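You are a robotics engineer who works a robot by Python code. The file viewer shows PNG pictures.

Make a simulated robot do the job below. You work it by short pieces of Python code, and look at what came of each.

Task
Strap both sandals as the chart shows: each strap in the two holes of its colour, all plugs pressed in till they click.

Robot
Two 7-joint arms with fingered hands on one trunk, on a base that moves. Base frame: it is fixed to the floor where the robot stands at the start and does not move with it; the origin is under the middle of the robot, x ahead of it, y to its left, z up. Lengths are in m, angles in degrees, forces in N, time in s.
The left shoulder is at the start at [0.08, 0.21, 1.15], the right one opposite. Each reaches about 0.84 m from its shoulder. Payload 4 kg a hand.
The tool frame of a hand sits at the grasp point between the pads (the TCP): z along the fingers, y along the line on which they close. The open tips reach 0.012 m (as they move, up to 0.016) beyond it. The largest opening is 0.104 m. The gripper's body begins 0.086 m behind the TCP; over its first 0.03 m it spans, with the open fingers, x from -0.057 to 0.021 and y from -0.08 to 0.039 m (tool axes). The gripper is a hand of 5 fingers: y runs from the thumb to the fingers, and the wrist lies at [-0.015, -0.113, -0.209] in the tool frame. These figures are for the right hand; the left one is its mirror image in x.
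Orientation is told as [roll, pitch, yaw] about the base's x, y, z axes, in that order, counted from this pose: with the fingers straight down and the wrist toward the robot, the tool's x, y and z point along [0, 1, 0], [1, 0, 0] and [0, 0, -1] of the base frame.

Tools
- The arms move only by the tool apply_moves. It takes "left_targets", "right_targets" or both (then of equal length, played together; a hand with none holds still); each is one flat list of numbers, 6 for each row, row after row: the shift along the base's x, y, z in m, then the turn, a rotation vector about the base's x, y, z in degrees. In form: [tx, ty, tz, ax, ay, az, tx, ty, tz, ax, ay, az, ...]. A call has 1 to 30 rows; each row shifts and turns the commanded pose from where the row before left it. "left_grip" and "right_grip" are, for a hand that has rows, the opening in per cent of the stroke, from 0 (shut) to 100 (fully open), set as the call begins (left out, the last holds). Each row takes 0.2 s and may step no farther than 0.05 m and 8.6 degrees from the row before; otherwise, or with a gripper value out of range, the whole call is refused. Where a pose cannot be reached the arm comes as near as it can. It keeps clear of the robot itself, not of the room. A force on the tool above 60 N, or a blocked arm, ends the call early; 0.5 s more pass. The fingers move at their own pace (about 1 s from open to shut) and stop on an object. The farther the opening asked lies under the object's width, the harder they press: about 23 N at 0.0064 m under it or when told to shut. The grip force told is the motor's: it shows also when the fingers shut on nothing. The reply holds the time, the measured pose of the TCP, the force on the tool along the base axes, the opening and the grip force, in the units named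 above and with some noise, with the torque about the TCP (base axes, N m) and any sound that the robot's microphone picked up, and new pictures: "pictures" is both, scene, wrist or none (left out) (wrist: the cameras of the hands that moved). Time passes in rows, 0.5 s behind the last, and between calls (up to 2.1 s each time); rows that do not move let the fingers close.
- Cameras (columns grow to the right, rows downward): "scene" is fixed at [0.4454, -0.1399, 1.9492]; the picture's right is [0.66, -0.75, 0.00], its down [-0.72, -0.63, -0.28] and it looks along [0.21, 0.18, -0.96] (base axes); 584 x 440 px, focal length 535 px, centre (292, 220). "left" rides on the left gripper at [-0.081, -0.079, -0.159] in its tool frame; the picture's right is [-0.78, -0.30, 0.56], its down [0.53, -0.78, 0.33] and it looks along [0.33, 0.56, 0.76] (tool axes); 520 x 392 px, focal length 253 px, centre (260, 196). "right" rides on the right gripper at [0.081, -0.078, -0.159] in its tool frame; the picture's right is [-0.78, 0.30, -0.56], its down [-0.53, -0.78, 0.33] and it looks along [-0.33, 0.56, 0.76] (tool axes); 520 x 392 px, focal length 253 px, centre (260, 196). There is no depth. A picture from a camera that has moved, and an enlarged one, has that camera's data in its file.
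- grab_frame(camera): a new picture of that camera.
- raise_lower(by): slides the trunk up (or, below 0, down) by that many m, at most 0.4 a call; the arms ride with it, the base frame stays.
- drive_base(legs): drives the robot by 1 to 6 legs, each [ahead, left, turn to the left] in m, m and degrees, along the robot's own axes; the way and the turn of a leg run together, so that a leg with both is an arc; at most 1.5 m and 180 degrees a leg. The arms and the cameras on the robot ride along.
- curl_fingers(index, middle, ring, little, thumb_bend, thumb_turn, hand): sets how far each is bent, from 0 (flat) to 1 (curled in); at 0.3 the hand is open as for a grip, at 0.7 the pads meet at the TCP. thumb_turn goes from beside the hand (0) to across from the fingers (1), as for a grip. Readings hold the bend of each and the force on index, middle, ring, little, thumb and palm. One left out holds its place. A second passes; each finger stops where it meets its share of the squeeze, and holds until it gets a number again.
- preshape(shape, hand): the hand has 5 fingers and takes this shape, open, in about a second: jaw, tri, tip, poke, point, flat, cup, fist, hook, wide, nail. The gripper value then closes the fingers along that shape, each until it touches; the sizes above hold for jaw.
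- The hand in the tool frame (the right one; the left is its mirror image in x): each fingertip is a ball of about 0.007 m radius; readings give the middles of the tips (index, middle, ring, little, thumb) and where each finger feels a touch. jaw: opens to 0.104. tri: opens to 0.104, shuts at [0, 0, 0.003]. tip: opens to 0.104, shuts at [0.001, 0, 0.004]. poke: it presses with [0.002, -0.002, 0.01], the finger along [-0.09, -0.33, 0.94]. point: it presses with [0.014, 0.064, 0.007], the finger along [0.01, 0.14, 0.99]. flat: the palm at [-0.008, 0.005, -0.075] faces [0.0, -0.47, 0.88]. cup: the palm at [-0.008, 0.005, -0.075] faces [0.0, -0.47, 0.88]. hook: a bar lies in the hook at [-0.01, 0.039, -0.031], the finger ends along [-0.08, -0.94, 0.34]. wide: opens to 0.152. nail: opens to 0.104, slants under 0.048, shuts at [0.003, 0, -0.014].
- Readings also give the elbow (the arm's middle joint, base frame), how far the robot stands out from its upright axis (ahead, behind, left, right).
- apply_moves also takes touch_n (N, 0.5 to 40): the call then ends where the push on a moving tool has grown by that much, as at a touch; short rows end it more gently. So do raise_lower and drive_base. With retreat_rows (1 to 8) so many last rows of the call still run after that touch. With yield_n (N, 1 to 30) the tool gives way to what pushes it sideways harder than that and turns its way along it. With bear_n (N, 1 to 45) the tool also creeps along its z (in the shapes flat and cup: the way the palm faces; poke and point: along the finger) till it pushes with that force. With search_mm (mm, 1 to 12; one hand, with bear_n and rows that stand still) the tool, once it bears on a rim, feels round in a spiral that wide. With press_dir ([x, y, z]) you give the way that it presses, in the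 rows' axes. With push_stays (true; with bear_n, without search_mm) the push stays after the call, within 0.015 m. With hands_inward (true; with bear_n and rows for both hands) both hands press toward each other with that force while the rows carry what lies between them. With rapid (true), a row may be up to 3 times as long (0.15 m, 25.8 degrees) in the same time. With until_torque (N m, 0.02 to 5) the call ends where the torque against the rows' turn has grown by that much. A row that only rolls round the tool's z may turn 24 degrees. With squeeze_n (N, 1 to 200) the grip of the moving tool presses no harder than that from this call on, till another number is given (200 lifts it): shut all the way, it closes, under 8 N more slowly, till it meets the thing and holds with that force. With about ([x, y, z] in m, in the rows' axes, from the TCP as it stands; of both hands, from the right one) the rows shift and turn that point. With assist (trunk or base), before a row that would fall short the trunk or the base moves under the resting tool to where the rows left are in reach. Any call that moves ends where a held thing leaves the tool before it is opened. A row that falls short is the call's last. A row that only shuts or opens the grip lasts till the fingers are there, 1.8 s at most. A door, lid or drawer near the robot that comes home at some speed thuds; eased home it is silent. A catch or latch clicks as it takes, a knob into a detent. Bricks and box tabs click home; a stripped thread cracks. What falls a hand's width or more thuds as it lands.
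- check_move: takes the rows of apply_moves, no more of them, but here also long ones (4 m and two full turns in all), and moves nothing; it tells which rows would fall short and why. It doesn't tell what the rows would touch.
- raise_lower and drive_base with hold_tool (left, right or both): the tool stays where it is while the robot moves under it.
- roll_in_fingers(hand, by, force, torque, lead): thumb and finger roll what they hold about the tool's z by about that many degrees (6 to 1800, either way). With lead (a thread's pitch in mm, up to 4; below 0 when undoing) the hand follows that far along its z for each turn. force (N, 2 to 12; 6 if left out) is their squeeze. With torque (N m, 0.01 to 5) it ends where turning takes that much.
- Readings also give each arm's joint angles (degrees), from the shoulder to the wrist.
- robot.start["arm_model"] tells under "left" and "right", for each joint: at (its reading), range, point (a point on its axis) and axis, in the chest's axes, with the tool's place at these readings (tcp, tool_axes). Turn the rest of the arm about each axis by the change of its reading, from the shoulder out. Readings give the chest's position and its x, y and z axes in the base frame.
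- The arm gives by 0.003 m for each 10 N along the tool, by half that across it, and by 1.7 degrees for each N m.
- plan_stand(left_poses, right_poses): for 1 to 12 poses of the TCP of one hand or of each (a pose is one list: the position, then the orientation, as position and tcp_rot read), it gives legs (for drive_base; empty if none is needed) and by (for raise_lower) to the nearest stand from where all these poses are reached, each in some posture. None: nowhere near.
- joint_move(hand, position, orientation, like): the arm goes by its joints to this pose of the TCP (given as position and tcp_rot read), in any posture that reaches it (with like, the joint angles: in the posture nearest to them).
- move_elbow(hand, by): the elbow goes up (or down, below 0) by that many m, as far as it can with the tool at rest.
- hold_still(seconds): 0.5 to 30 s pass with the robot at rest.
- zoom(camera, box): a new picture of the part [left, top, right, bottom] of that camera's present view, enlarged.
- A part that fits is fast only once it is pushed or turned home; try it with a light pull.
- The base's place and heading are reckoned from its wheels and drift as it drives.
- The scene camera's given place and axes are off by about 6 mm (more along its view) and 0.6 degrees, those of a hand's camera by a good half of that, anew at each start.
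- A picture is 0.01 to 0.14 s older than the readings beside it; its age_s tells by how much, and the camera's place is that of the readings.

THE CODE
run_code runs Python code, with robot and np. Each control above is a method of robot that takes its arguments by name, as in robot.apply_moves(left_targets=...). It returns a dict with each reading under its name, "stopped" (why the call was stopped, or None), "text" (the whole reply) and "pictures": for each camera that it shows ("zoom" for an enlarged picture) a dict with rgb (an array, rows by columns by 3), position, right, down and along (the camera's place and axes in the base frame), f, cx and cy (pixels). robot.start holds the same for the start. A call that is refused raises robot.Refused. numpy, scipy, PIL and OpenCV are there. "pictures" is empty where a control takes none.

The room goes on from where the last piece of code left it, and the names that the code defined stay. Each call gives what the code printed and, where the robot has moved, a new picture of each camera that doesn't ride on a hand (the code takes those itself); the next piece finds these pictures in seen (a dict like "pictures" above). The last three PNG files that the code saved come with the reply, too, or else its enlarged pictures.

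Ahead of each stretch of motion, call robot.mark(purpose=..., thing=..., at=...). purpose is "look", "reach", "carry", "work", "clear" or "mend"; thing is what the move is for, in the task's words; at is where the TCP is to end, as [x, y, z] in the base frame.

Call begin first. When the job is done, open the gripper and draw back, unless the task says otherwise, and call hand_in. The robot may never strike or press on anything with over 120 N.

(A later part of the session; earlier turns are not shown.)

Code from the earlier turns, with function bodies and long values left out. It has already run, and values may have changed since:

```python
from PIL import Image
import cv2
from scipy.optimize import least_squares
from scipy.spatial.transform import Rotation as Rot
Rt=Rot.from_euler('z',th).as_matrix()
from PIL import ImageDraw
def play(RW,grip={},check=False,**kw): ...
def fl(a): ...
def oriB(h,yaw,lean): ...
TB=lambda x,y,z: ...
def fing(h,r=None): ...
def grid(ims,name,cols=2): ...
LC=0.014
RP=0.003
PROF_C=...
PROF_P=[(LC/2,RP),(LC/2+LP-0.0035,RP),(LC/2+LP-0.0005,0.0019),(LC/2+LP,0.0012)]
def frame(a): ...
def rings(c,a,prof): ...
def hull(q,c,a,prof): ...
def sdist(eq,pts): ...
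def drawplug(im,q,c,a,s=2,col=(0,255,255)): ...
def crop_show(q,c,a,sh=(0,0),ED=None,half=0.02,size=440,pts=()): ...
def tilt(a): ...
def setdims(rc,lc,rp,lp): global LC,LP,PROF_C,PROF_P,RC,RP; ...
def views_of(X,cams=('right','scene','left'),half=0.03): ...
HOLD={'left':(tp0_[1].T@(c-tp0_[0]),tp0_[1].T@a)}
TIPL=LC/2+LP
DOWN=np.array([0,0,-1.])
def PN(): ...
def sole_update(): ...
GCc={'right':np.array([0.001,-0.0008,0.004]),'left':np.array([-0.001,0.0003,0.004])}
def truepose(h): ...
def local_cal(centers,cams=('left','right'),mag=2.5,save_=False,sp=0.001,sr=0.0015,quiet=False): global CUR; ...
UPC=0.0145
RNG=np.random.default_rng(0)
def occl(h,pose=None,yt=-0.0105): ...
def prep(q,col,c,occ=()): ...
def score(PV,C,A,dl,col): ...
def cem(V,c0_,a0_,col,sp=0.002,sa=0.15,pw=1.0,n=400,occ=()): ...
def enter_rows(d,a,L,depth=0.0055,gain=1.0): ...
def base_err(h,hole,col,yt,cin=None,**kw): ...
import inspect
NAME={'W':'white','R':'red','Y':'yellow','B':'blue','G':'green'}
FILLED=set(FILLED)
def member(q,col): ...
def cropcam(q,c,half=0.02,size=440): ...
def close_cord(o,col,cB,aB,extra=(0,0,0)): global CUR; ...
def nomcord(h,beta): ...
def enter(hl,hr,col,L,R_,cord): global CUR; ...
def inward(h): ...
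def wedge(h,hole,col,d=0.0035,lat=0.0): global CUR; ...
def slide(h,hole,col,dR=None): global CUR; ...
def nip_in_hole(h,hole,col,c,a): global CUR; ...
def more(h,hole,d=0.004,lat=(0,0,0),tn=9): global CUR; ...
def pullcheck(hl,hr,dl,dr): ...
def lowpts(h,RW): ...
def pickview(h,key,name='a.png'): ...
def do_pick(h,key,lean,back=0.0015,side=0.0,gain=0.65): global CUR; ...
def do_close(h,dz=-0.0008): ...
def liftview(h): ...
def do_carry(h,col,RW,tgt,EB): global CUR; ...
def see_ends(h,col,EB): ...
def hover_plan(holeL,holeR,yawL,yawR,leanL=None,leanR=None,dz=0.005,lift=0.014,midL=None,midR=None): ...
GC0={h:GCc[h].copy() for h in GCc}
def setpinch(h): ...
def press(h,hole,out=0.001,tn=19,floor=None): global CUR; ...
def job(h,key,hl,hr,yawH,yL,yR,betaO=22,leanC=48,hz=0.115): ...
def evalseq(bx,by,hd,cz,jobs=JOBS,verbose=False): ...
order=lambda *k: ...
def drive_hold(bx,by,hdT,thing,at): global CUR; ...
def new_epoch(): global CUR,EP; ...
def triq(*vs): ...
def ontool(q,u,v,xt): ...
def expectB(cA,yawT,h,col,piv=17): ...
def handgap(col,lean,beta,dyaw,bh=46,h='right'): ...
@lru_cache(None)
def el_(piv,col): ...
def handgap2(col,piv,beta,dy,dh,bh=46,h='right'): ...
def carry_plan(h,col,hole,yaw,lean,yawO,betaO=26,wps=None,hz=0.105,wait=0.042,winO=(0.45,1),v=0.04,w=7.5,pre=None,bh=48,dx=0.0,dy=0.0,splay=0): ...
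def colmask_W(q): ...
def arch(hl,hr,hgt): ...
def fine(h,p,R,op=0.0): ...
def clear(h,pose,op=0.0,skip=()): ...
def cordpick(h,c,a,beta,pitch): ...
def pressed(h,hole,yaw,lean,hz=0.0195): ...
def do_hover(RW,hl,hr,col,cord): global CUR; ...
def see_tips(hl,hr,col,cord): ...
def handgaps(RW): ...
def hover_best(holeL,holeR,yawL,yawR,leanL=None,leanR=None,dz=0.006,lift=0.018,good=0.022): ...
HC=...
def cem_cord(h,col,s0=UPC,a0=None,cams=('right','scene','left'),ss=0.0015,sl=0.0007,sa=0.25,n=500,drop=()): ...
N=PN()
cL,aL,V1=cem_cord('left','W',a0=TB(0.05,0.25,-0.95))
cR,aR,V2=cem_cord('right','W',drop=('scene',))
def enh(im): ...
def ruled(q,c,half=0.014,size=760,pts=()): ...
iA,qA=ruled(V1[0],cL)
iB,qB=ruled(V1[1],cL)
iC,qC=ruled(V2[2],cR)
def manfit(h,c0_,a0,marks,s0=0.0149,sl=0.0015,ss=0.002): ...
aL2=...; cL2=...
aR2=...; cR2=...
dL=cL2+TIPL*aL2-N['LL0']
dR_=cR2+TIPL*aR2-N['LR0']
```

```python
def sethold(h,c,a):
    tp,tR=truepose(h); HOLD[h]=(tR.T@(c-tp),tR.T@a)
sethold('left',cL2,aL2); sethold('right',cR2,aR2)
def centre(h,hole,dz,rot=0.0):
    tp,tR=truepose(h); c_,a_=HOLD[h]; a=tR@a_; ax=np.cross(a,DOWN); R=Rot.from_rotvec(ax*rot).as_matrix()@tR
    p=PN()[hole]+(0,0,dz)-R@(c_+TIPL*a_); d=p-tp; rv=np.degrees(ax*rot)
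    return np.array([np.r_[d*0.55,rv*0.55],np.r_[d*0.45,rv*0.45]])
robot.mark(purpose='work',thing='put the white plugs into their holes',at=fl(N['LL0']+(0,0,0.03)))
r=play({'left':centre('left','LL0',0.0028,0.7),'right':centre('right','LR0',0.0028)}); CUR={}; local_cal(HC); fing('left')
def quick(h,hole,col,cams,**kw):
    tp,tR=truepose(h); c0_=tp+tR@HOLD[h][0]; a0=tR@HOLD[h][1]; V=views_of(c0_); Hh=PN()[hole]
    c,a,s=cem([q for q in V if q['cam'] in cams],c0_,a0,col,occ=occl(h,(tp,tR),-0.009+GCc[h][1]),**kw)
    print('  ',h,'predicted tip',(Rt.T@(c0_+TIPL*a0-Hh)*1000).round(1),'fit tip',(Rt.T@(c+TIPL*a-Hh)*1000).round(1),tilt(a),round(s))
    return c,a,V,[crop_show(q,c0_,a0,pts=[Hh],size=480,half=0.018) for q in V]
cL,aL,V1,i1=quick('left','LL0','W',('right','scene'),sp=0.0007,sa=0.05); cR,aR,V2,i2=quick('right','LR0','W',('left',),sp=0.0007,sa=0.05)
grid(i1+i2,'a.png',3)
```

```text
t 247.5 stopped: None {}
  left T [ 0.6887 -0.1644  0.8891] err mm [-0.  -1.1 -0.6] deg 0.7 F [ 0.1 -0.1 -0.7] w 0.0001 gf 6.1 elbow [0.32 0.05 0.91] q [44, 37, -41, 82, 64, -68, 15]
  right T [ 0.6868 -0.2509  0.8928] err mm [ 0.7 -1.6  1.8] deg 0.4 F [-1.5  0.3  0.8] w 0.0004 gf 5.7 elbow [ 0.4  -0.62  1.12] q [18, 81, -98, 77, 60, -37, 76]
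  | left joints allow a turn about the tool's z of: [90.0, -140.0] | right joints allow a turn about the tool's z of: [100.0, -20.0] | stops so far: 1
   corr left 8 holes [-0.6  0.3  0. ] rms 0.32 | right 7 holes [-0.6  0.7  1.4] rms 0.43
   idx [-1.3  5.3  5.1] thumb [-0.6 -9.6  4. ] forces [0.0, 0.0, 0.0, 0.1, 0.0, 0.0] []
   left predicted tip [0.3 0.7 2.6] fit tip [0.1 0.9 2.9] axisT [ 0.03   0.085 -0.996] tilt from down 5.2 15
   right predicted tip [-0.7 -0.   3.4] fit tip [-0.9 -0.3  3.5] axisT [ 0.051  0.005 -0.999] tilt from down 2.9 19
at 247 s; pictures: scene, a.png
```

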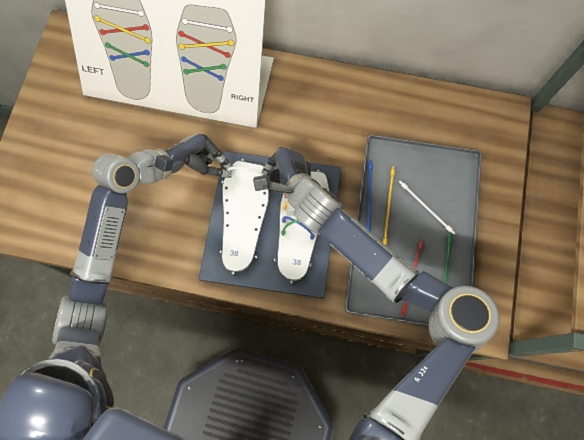

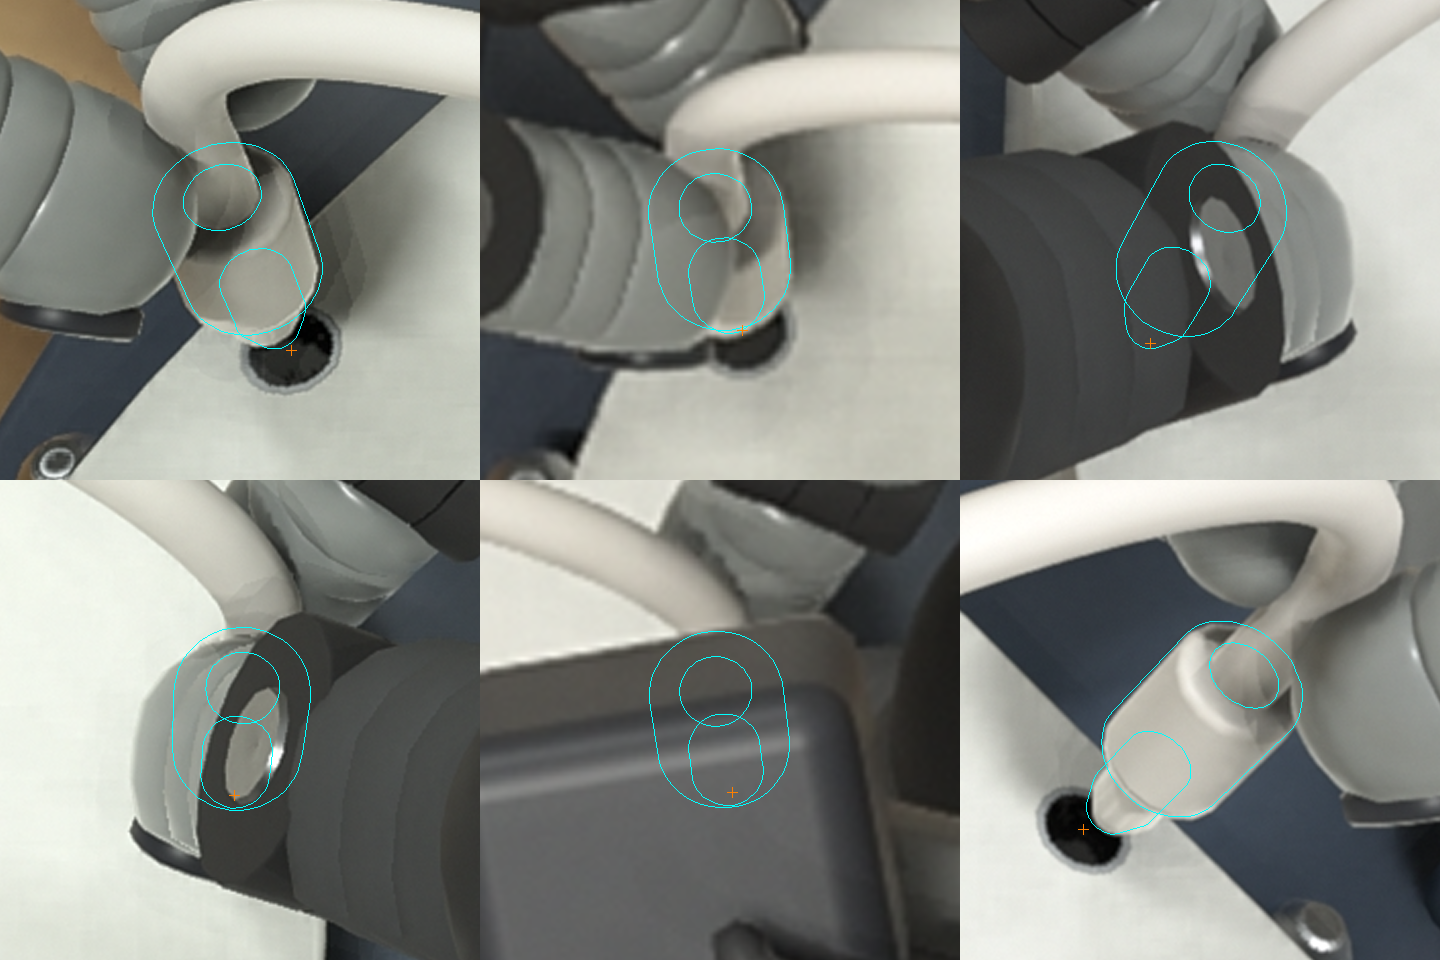

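```python
def enter2(hl,hr,col,L,R_,cord,depth=(0.0058,0.0058),gain=0.7):
    global CUR
    robot.mark(purpose='work',thing='put the '+NAME[col]+' plugs into their holes',at=fl(PN()[hl]+(0,0,0.02)))
    RW={}
    for h,(a,d),dp in (('left',L,depth[0]),('right',R_,depth[1])):
        d=d*(gain,gain,1); RW[h]=enter_rows(d,a,0.031 if cord in(h,'both') else 0.017,dp,0.7)
    if max(L[1][2],R_[1][2])<0.004: RW={h:np.vstack([v[0]+v[1],v[2:]]) for h,v in RW.items()}
    r=play(RW,touch_n=5); CUR={}; FILLED.update((hl,hr)); local_cal(HC); fing('left'); fing('right'); ims=[]
    for h,k in (('left',hl),('right',hr)):
        tp,tR=truepose(h); Hh=PN()[k]; c=tp+tR@HOLD[h][0]; a=tR@HOLD[h][1]
        print('  ',h,'pinch-hole',(Rt.T@(tp+tR@GCc[h]-Hh)*1000).round(1),'rigid tip',(Rt.T@(c+TIPL*a-Hh)*1000).round(1))
        ims+=[crop_show(q,Hh+(0,0,0.0127),DOWN,pts=[Hh],size=480,half=0.018) for q in views_of(Hh+(0,0,0.0127))]
    grid(ims,'a.png',3)
N=PN(); enter2('LL0','LR0','W',(aL,cL+TIPL*aL-N['LL0']),(aR,cR+TIPL*aR-N['LR0']),'both')
```

```text
t 249.0 stopped: None {}
  left T [ 0.6895 -0.1636  0.8831] err mm [ 0.2 -1.6  2.1] deg 0.7 F [-0.9  0.5  3.2] w 0.0001 gf 6.4 elbow [0.32 0.05 0.9 ] q [44, 37, -41, 81, 64, -68, 14]
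  right T [ 0.6875 -0.2509  0.8847] err mm [-0.3 -1.9  3. ] deg 0.5 F [-0.4  1.1  3.6] w 0.0004 gf 5.9 elbow [ 0.41 -0.62  1.11] q [18, 80, -98, 76, 60, -36, 76]
  | left joints allow a turn about the tool's z of: [90.0, -140.0] | right joints allow a turn about the tool's z of: [100.0, -10.0] | stops so far: 1
   corr left 7 holes [-0.8 -0.6  1.1] rms 0.37 | right 6 holes [0.3 0.2 1.2] rms 0.33
   idx [-1.3  5.3  5.1] thumb [-0.6 -9.6  4. ] forces [0.0, 0.1, 0.0, 0.0, 0.1, 0.0] []
   idx [1.  7.  4.6] thumb [ 0.1 -8.6  4.5] forces [0.0, 0.0, 0.0, 0.1, 0.0, 0.0] []
   left pinch-hole [ 1.1  2.2 28.6] rigid tip [ 0.4  1.  -3.8]
   right pinch-hole [-0.9 -2.1 28.7] rigid tip [ 1.   0.3 -5.4]
at 249 s; pictures: scene, a.png
```

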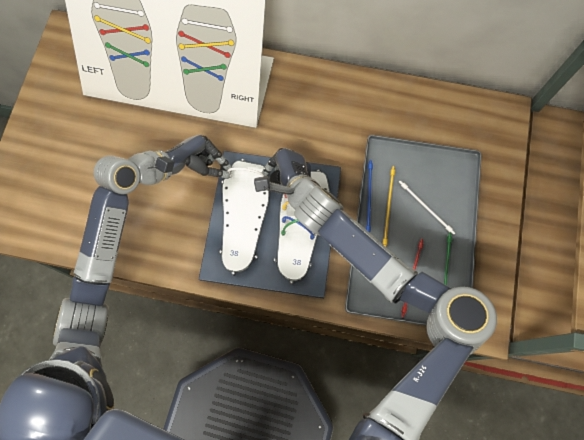

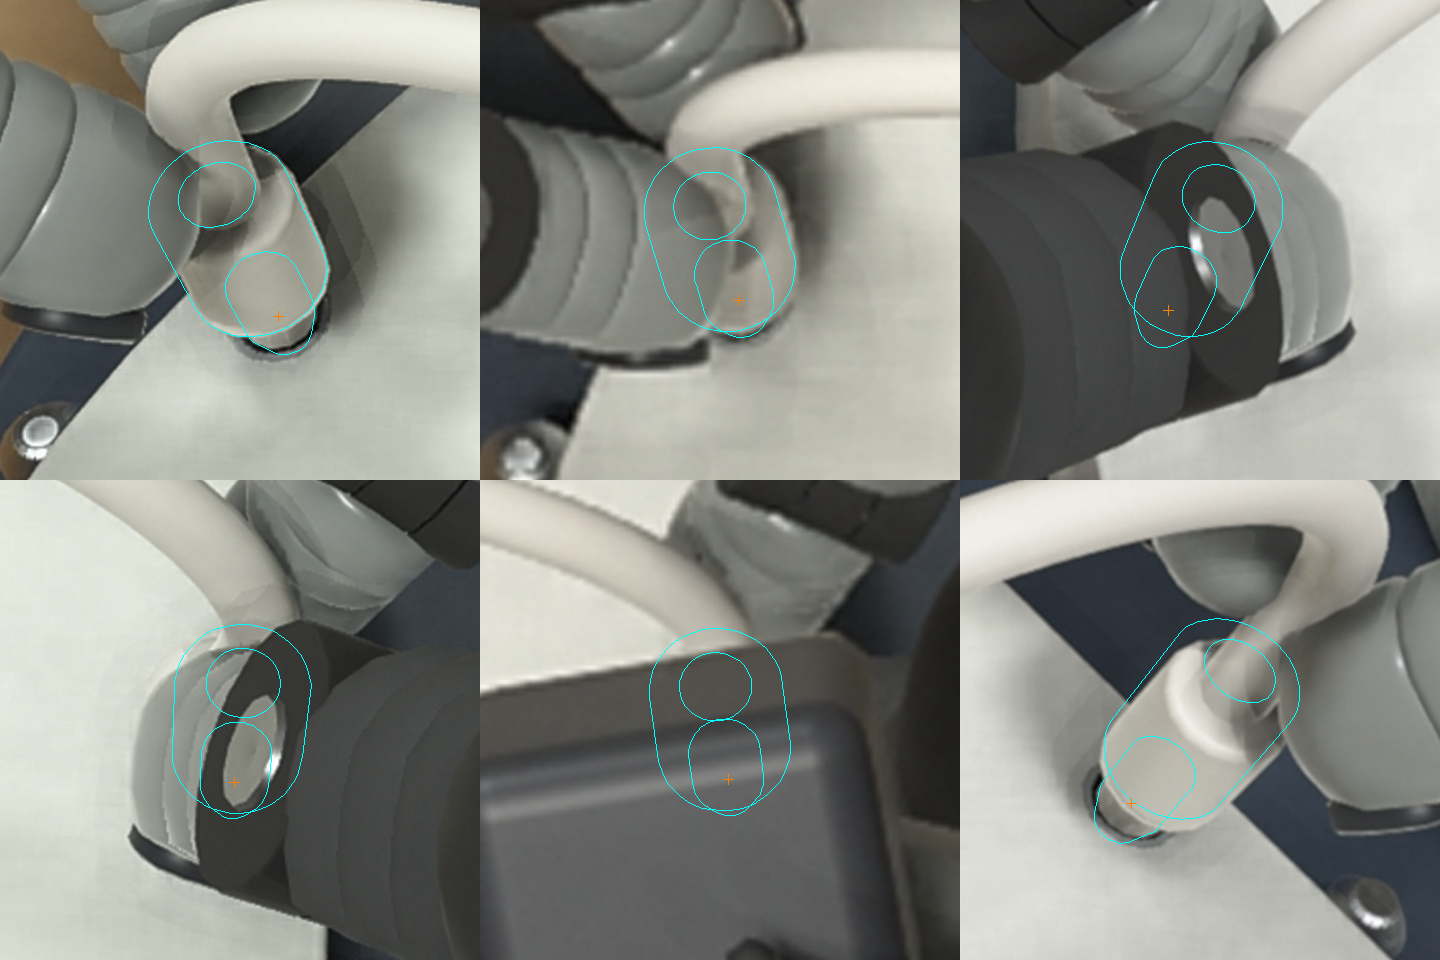

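```python
r=press('left','LL0',out=0.0018,floor=0.0115); 
import shutil; shutil.copy('a.png','b.png')
if r.get('heard'): r=press('right','LR0',out=0.0028)
```

```text
pinch - hole [ 1.1  2.2 28.6]
t 251.3 stopped: None {}
  left T [ 0.6893 -0.1599  0.8684] err mm [0.8 2.6 2.9] deg 0.6 F [1.7 4.5 3.5] w 0.0001 gf 5.8 elbow [0.31 0.05 0.9 ] q [44, 35, -41, 80, 65, -67, 12]
  | left joints allow a turn about the tool's z of: [90.0, -140.0] | stops so far: 1
   idx [-1.6  1.7  4.6] thumb [-0.4 -6.1  4.5] forces [0.1, 0.0, 0.1, 0.0, 0.1, 0.0] []
   pressed 15.5 mm; pinch - hole [ 0.3  5.6 13.4]
at 251 s; pictures: scene, a.png, b.png
```

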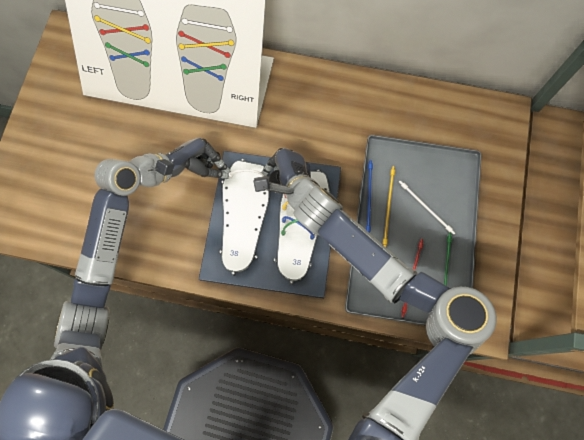

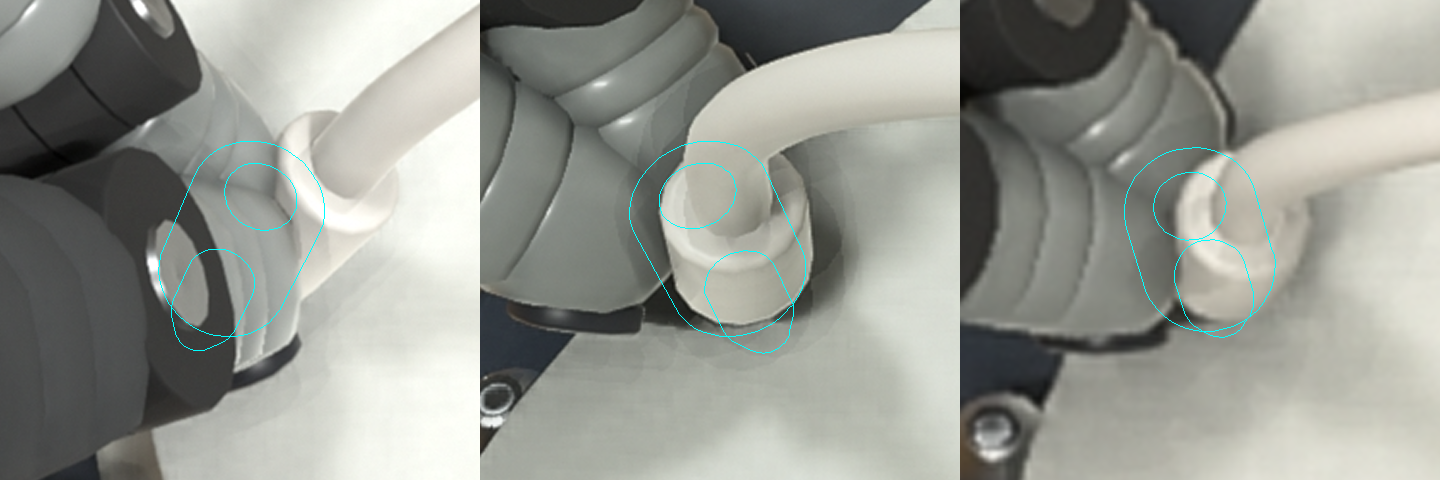

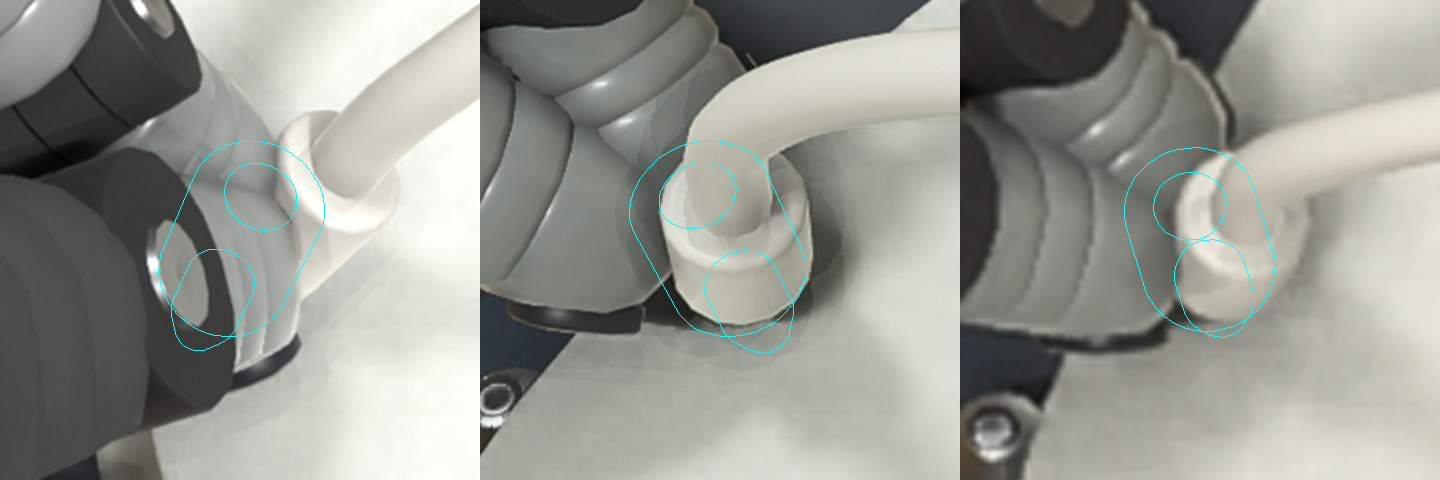

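```python
GCc['left']=GC0['left'].copy(); Hh=PN()['LL0']
tp,tR=truepose('left'); Rn=oriB('left',-5,38); pn=Hh+inward('left')*0.004+(0,0,0.0245)-Rn@GCc['left']
robot.mark(purpose='mend',thing='white strap just above its plug',at=fl(pn))
d=pn-tp+(0,0,0.0015)+TB(0,0.002,0); rv=np.degrees(Rot.from_matrix(Rn@tR.T).as_rotvec())
o=-inward('left')*0.002
rows=np.array([np.r_[o[:2],0.002,0,0,0],np.zeros(6),np.r_[(d[:2]-o[:2])*0.3,(d[2]-0.002)*0.55,rv*0.5],np.r_[(d[:2]-o[:2])*0.7,(d[2]-0.002)*0.45,rv*0.5]])
r=play({'left':rows},{'left':14}); CUR={}; fing('left'); local_cal(HC)
c,a,d,ims=base_err('left','LL0','W',-0.015,sa=0.2); grid(ims,'a.png',3)
tp,tR=truepose('left'); print('   pinch-hole',(Rt.T@(tp+tR@GCc['left']-Hh)*1000).round(1),'cord-hole',(Rt.T@(c-UPC*a-Hh)*1000).round(1))
X=Hh+(0,0,0.014); V1=views_of(X,half=0.02); RR_=[ruled(q,X,size=640) for q in V1]; grid([x[0] for x in RR_],'b.png',3)
```

```text
t 252.8 stopped: None {}
  left T [ 0.6863 -0.1723  0.88  ] err mm [ 0.1 -2.   1.3] deg 0.6 F [-1.3 -0.2 -0.2] w 0.0163 gf 0.1 elbow [0.32 0.05 0.9 ] q [43, 36, -44, 88, 52, -68, 22]
  | left joints allow a turn about the tool's z of: [110.0, -150.0] | stops so far: 1
   idx [ 0.  14.3  3.7] thumb [ -0.3 -15.1   1.3] forces [0.0, 0.0, 0.1, 0.1, 0.1, 0.1] []
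   corr left 7 holes [-0.5  0.5  0.4] rms 0.23 | right 6 holes [0.2 0.1 1.1] rms 0.30
 plug [ 0.687 -0.171  0.865] axisT [ 0.093  0.137 -0.986] tilt from down 9.5 score 18
   base - hole LL0 [ 0.1 -1.3  5.8]
   pinch-hole [-1.3 -6.6 24.7] cord-hole [-1.9 -4.3 27. ]
at 253 s; pictures: scene, a.png, b.png
```

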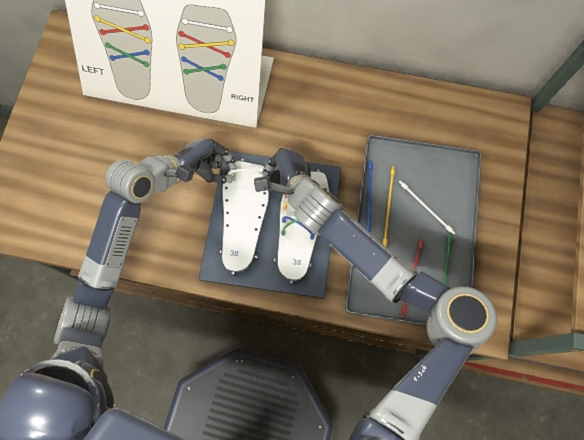

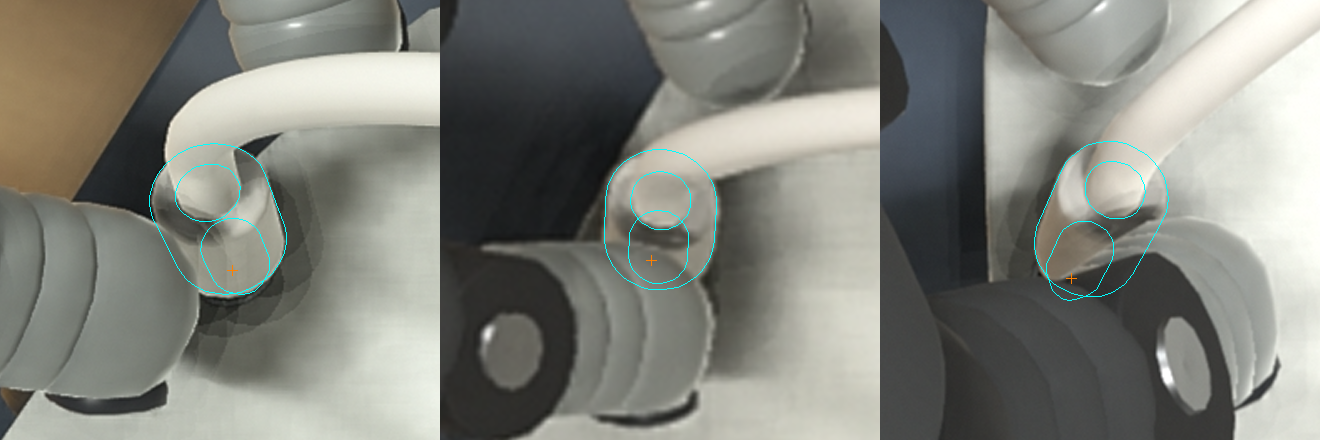

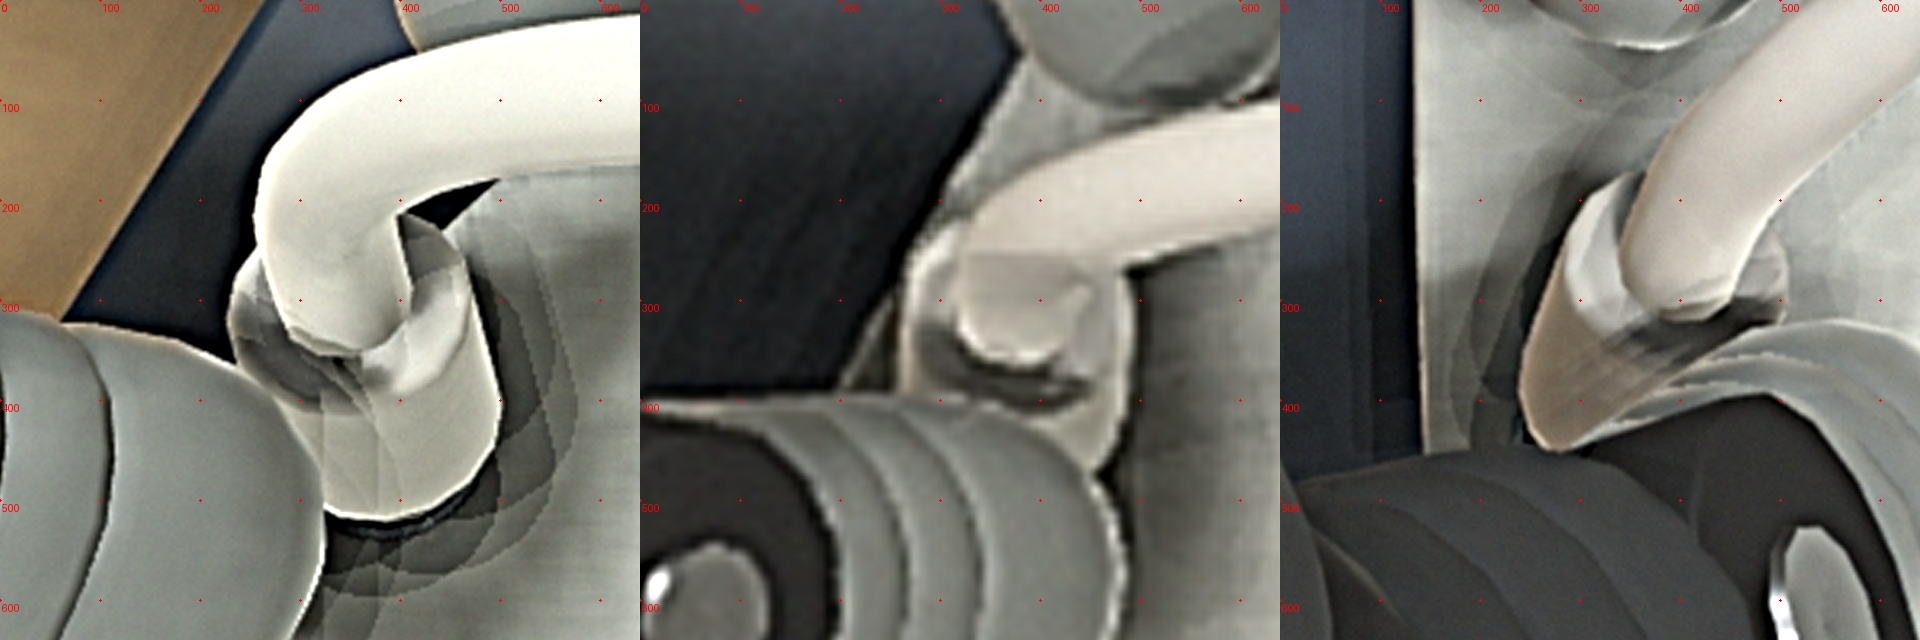

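```python
def nip_in_hole(h,hole,col,c,a,deep=0.0007):
    global CUR
    tp,tR=truepose(h); e=c-UPC*a+inward(h)*deep-(tp+tR@GCc[h])
    rows=[np.r_[e,0,0,0],np.zeros(6),np.zeros(6)]
    if np.linalg.norm(e)>0.0025: play({h:np.array(rows[:1])}); rows[0]=np.zeros(6)
    play({h:np.array(rows)},{h:0},squeeze_n=6); CUR={}; fing(h); local_cal(HC,quiet=True); setpinch(h)
    tp,tR=truepose(h); Hh=PN()[hole]; print('   pinch-hole',(Rt.T@(tp+tR@GCc[h]-Hh)*1000).round(1),'cord was',(Rt.T@(c-UPC*a-Hh)*1000).round(1))
    grid([crop_show(q,c,a,pts=[Hh],size=480,half=0.018) for q in views_of(c)],'b.png',3)
nip_in_hole('left','LL0','W',c,a)
```

```text
t 253.2 stopped: None {}
  left T [ 0.6844 -0.1709  0.8814] err mm [-1.1 -2.3  0.5] deg 0.6 F [-0.7  0.2 -0.7] w 0.0163 gf 0.0 elbow [0.32 0.05 0.9 ] q [43, 36, -44, 88, 52, -68, 22]
  | left joints allow a turn about the tool's z of: [110.0, -150.0] | stops so far: 1
t 254.7 stopped: None {}
  left T [ 0.6844 -0.1703  0.8829] err mm [-1.1 -1.6  2. ] deg 0.6 F [-0.4 -1.5  1.6] w 0.0 gf 6.1 elbow [0.32 0.05 0.9 ] q [43, 36, -44, 88, 52, -68, 22]
  | left joints allow a turn about the tool's z of: [110.0, -150.0] | stops so far: 1
   idx [-0.6  6.7  5. ] thumb [-0.1 -8.9  4. ] forces [0.1, 0.0, 0.1, 0.0, 0.0, 0.1] []
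   pinch y left 0.1
   pinch-hole [-2.8 -4.5 27.2] cord was [-1.9 -4.3 27. ]
at 255 s; pictures: scene, b.png
```

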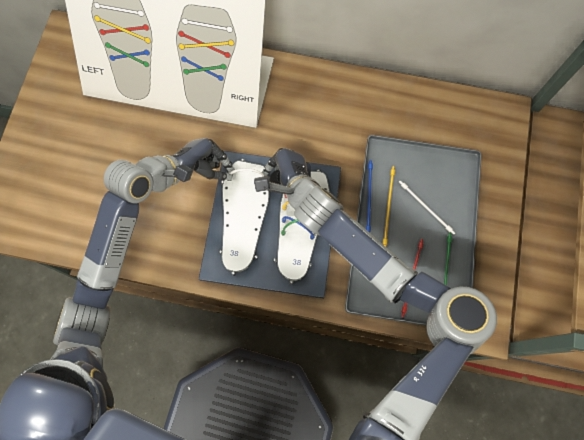

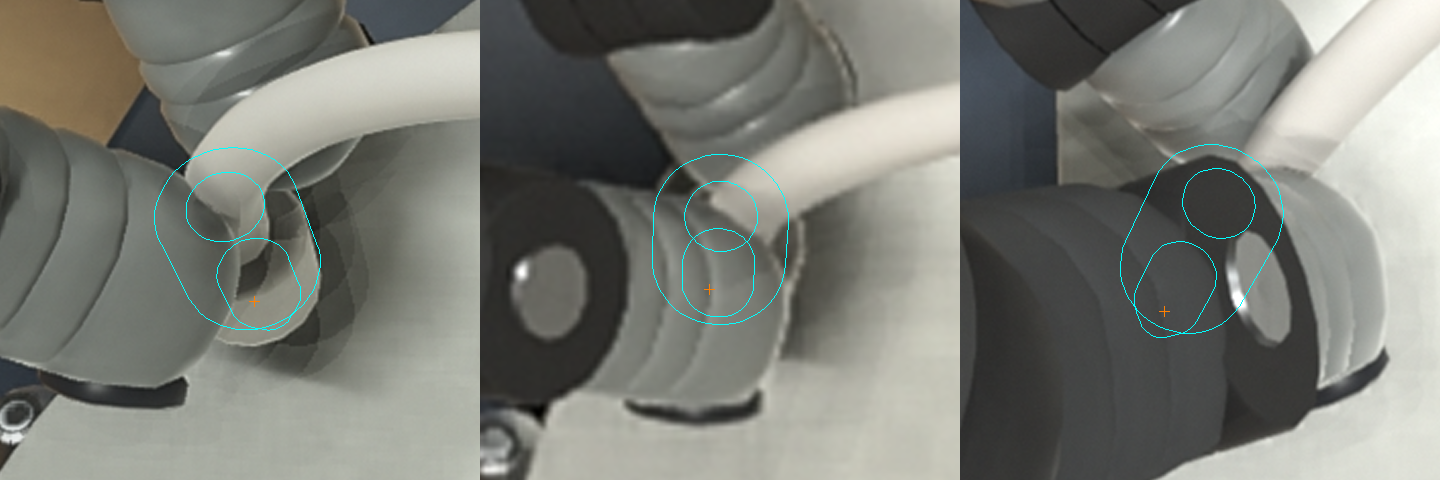

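```python
r=press('left','LL0',out=0.0006,floor=0.012)
```

```text
pinch - hole [-2.8 -4.5 27.2]
t 256.7 stopped: None {'heard': 'snap'}
  left T [ 0.6889 -0.162   0.8723] err mm [0.6 1.5 5.8] deg 1.0 F [-0.5  3.8  8.4] w 0.0 gf 6.2 elbow [0.32 0.05 0.9 ] q [44, 36, -44, 86, 53, -67, 19]
  | left joints allow a turn about the tool's z of: [110.0, -150.0] | heard: snap | stops so far: 1
   idx [-3.2  2.3  3.5] thumb [ 0.8 -5.2  3.4] forces [0.1, 0.0, 0.0, 0.1, 0.0, 0.0] []
   pressed 14.4 mm; pinch - hole [ 1.9  4.9 16.9]
at 257 s; pictures: scene, a.png
```

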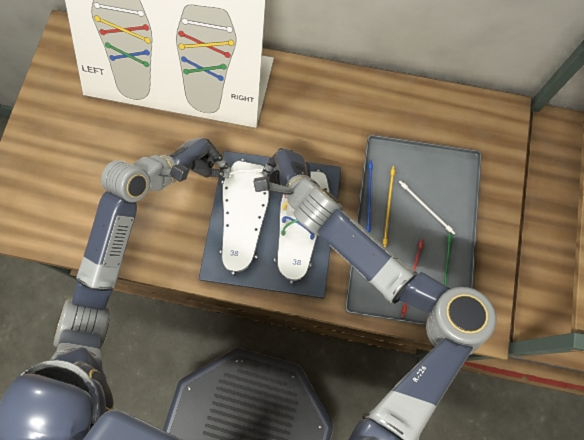

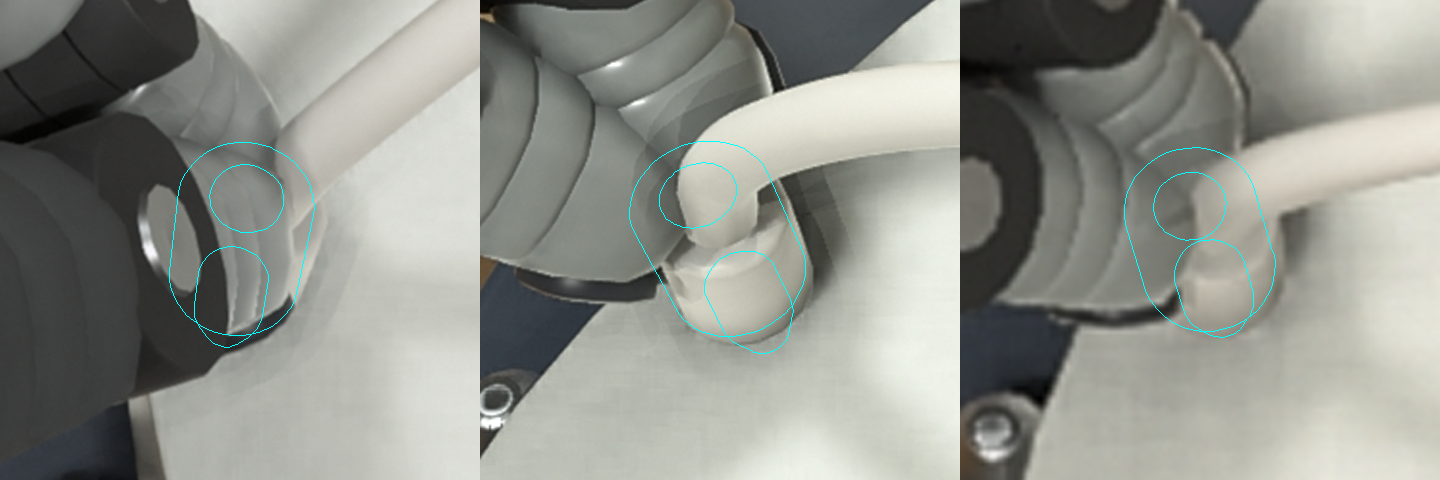

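```python
for h in GCc: GCc[h]=GC0[h].copy()
N=PN(); RW={}
for h,k,inw,hz,un in (('left','LL0',0.001,0.0215,0.0035),('right','LR0',0.003,0.0265,0.0015)):
    tp,tR=truepose(h); d=N[k]+inward(h)*inw+(0,0,hz)-(tp+tR@GCc[h])+(0,0,un)-(inward(h)*0.003 if h=='left' else 0)
    RW[h]=np.array([[0,0,un,0,0,0],np.zeros(6),np.r_[d[:2]*0.5,(d[2]-un)*0.7,0,0,0],np.r_[d[:2]*0.5,(d[2]-un)*0.3,0,0,0]])
robot.mark(purpose='mend',thing='white strap just above its plugs',at=fl(tp+d))
r=play(RW,{'left':13,'right':13}); CUR={}; sole_update(); local_cal(HC); N=PN()
cR,aR,d,i2=base_err('right','LR0','W',-0.015,sa=0.2,cin=N['LR0']+TB(0,0.001,0.0127))
cL,aL,d,i1=base_err('left','LL0','W',-0.015,sa=0.1,cin=N['LL0']+(0,0,0.007)); grid(i1+i2,'a.png',3)
for h,k,c,a in (('left','LL0',cL,aL),('right','LR0',cR,aR)):
    tp,tR=truepose(h); print(h,'pinch-hole',(Rt.T@(tp+tR@GCc[h]-N[k])*1000).round(1),'cord-hole',(Rt.T@(c-UPC*a-N[k])*1000).round(1))
```

```text
t 258.0 stopped: None {}
  left T [ 0.6861 -0.1687  0.8751] err mm [-0.4 -2.2  0.4] deg 0.5 F [ 0.7 -0.1 -0.5] w 0.0133 gf 0.0 elbow [0.32 0.05 0.9 ] q [43, 35, -44, 87, 52, -68, 20]
  right T [ 0.6899 -0.247   0.8818] err mm [ 0.4 -2.3  0.6] deg 0.4 F [ 0.1 -0.6 -0.1] w 0.0147 gf 0.0 elbow [ 0.41 -0.61  1.11] q [17, 80, -98, 75, 60, -36, 76]
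  | left joints allow a turn about the tool's z of: [110.0, -150.0] | right joints allow a turn about the tool's z of: [100.0, -10.0] | stops so far: 1
   soles {'L': [-0.2, 0.1, np.float64(0.25), 8], 'R': [-0.6, -0.6, np.float64(-0.11), 0]}
   corr left 7 holes [0.7 0.6 0.1] rms 0.30 | right 6 holes [-0.4 -0.7  1.2] rms 0.37
 plug [ 0.6874 -0.2447  0.865 ] axisT [ 0.034  0.02  -0.999] tilt from down 2.2 score 9
   base - hole LR0 [-0.4 -0.   5.7]
 plug [ 0.6872 -0.1698  0.8603] axisT [ 0.097  0.068 -0.993] tilt from down 6.8 score 8
   base - hole LL0 [ 0.3 -0.1  1.1]
left pinch-hole [-0.8 -2.2 19.8] cord-hole [-1.7 -1.6 22.4]
right pinch-hole [ 1.   2.3 26.4] cord-hole [-1.1 -0.5 27.2]
at 258 s; pictures: scene, a.png
```

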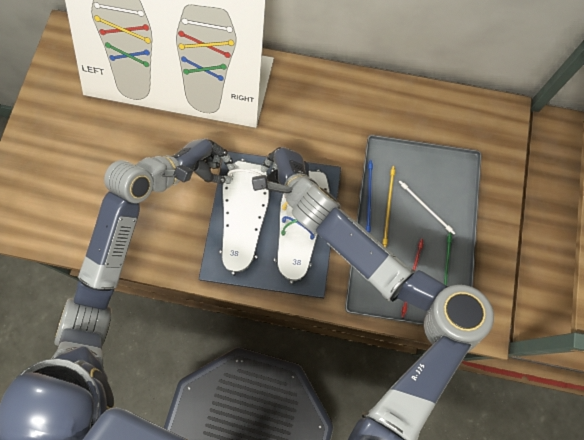

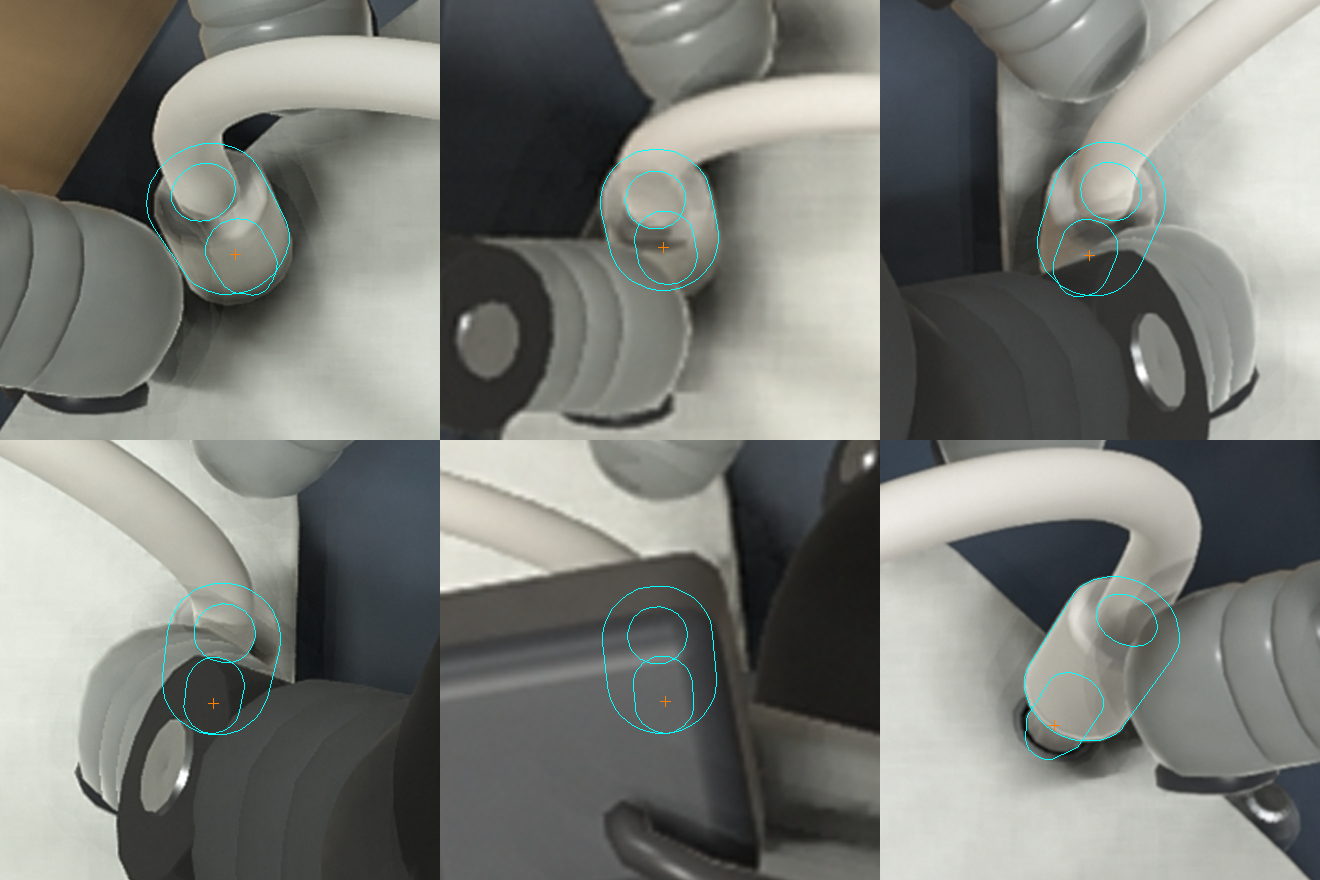

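```python
eL=TB(0,0.0008,0.0022); eR=TB(-0.0012,-0.002,0.0008)
play({'left':np.array([np.r_[eL,0,0,0],np.zeros(6),np.zeros(6),np.zeros(6)]),'right':np.array([np.r_[eR,0,0,0],np.zeros(6),np.zeros(6),np.zeros(6)])},{'left':0,'right':0},squeeze_n=6); CUR={}
local_cal(HC); fing('left'); fing('right'); setpinch('left'); setpinch('right')
for h,k in (('left','LL0'),('right','LR0')):
    tp,tR=truepose(h); print(h,'pinch-hole',(Rt.T@(tp+tR@GCc[h]-N[k])*1000).round(1))
grid([crop_show(q,cR,aR,pts=[N['LR0']],size=480,half=0.018) for q in views_of(cR)],'b.png',3)
```

```text
t 259.3 stopped: None {}
  left T [ 0.6866 -0.1662  0.8782] err mm [ 0.1 -0.5  1.3] deg 0.7 F [0.7 1.4 3. ] w 0.0 gf 6.3 elbow [0.32 0.05 0.9 ] q [43, 36, -44, 87, 52, -68, 20]
  right T [ 0.6881 -0.2478  0.8825] err mm [-0.1 -1.1  0.5] deg 0.4 F [1.  0.2 1.7] w 0.0 gf 5.6 elbow [ 0.41 -0.62  1.1 ] q [17, 80, -98, 75, 60, -36, 76]
  | left joints allow a turn about the tool's z of: [110.0, -150.0] | right joints allow a turn about the tool's z of: [100.0, -10.0] | stops so far: 1
   corr left 7 holes [-0.8  0.5 -0.1] rms 0.27 | right 6 holes [-1.3  0.9  0.6] rms 0.43
   idx [-1.8  7.6  4.8] thumb [-0.6 -8.8  3.6] forces [0.0, 0.0, 0.0, 0.0, 0.1, 0.0] []
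   idx [0.4 6.6 4.3] thumb [-0.4 -9.   4.8] forces [0.0, 0.0, 0.1, 0.0, 0.1, 0.0] []
   pinch y left 0.6
   pinch y right -1.1
left pinch-hole [-0.1  0.2 23.2]
right pinch-hole [-0.3  0.8 27.5]
at 259 s; pictures: scene, b.png
```

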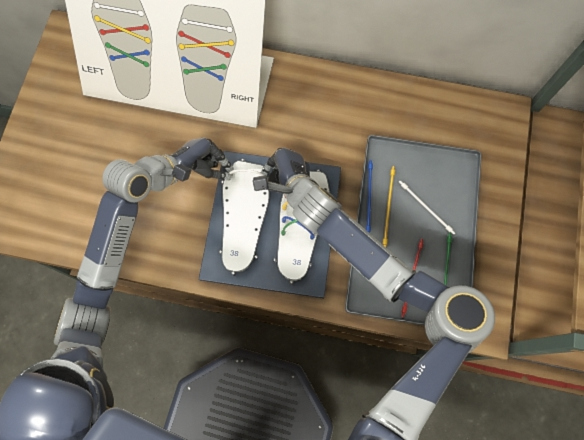

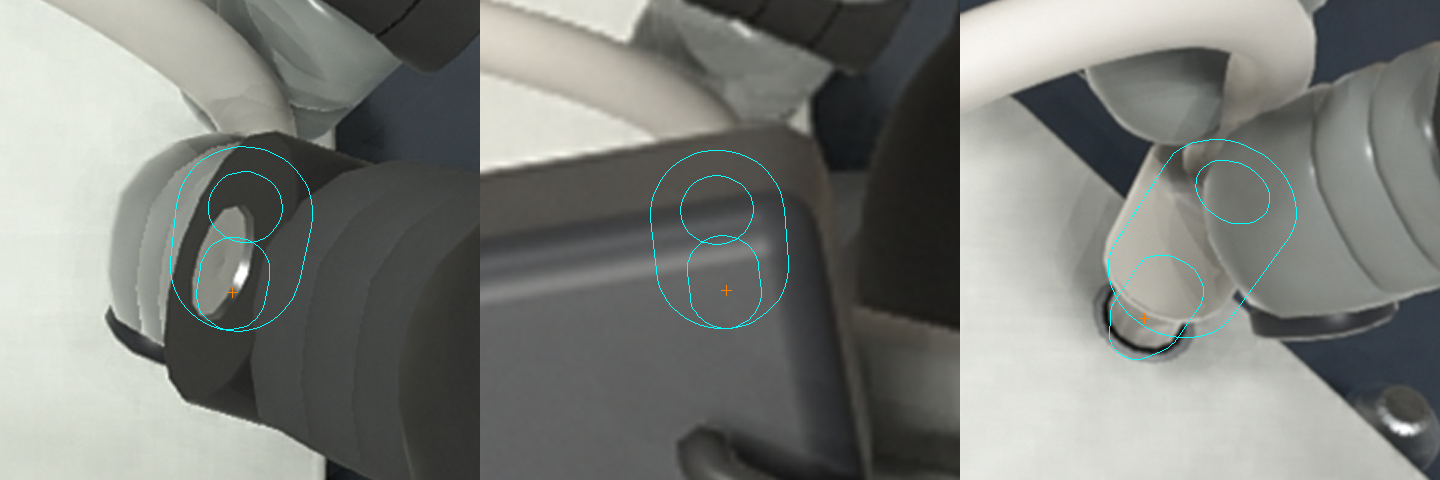

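```python
r=press('right','LR0',out=0.0,floor=0.0112)
```

```text
pinch - hole [-0.3  0.8 27.5]
t 261.7 stopped: None {}
  right T [ 0.6894 -0.2468  0.8774] err mm [ 0.8  0.6 10.9] deg 1.2 F [ 0.4 -0.3 16.6] w 0.0 gf 6.1 elbow [ 0.41 -0.61  1.1 ] q [17, 78, -98, 74, 58, -35, 75]
  | right joints allow a turn about the tool's z of: [100.0, -10.0] | stops so far: 1
   idx [1.8 5.5 4.8] thumb [ 1.6 -8.8  3.6] forces [1.4, 0.0, 0.0, 0.0, 2.2, 0.1] [('right_touch', [[-0.0003, 0.0031, 0.0092], None, None, None, [-0.0019, -0.0061, 0.0074]])]
   pressed 15.5 mm; pinch - hole [ 1.3  2.  21.9]
at 262 s; pictures: scene, a.png
```

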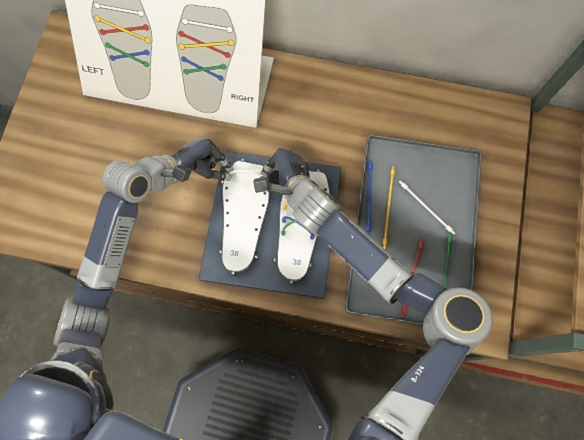

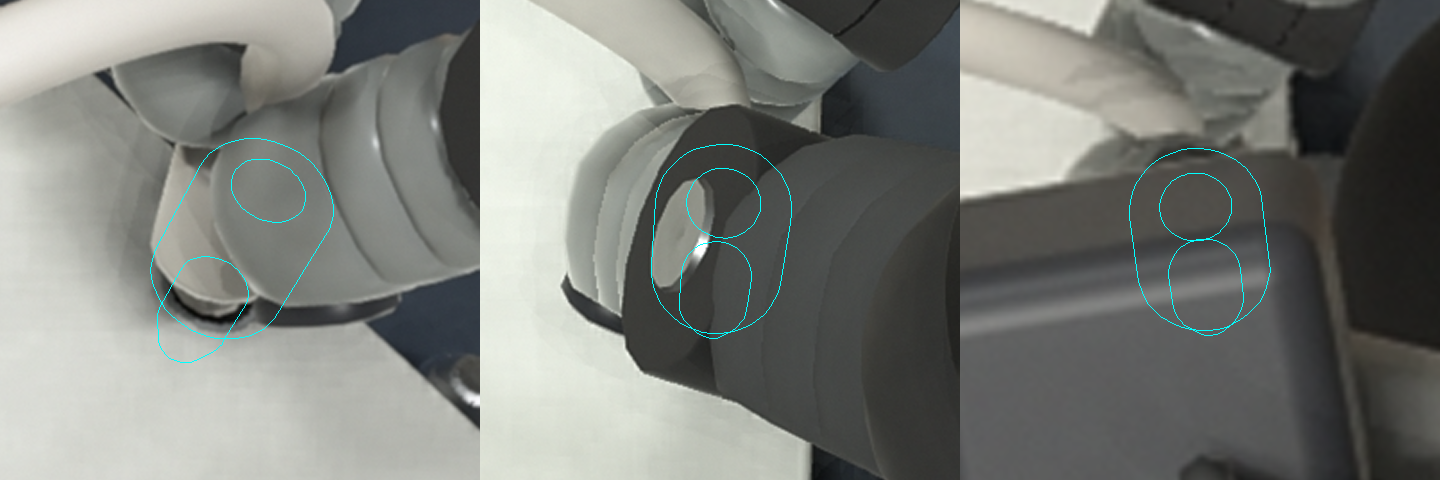

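```python
r=more('right','LR0',0.003,(-0.001,-0.0022,0),tn=7)
```

```text
t 262.8 stopped: None {'heard': 'snap'}
  right T [ 0.6874 -0.2475  0.8713] err mm [-0.2  2.1  7.8] deg 1.0 F [ 1.3  0.5 14.6] w 0.0 gf 5.6 elbow [ 0.4  -0.62  1.1 ] q [18, 79, -99, 74, 59, -34, 76]
  | right joints allow a turn about the tool's z of: [100.0, -10.0] | heard: snap | stops so far: 1
   idx [2.1 4.7 4.6] thumb [ 1.7 -9.4  4.3] forces [1.0, 0.0, 0.1, 0.0, 0.6, 0.1] [('right_touch', [[-0.0014, 0.0031, 0.0087], None, None, None, [-0.0009, -0.0047, 0.0091]])]
   pinch - hole [-0.2 -0.  17.5]
at 263 s; pictures: scene, a.png
```

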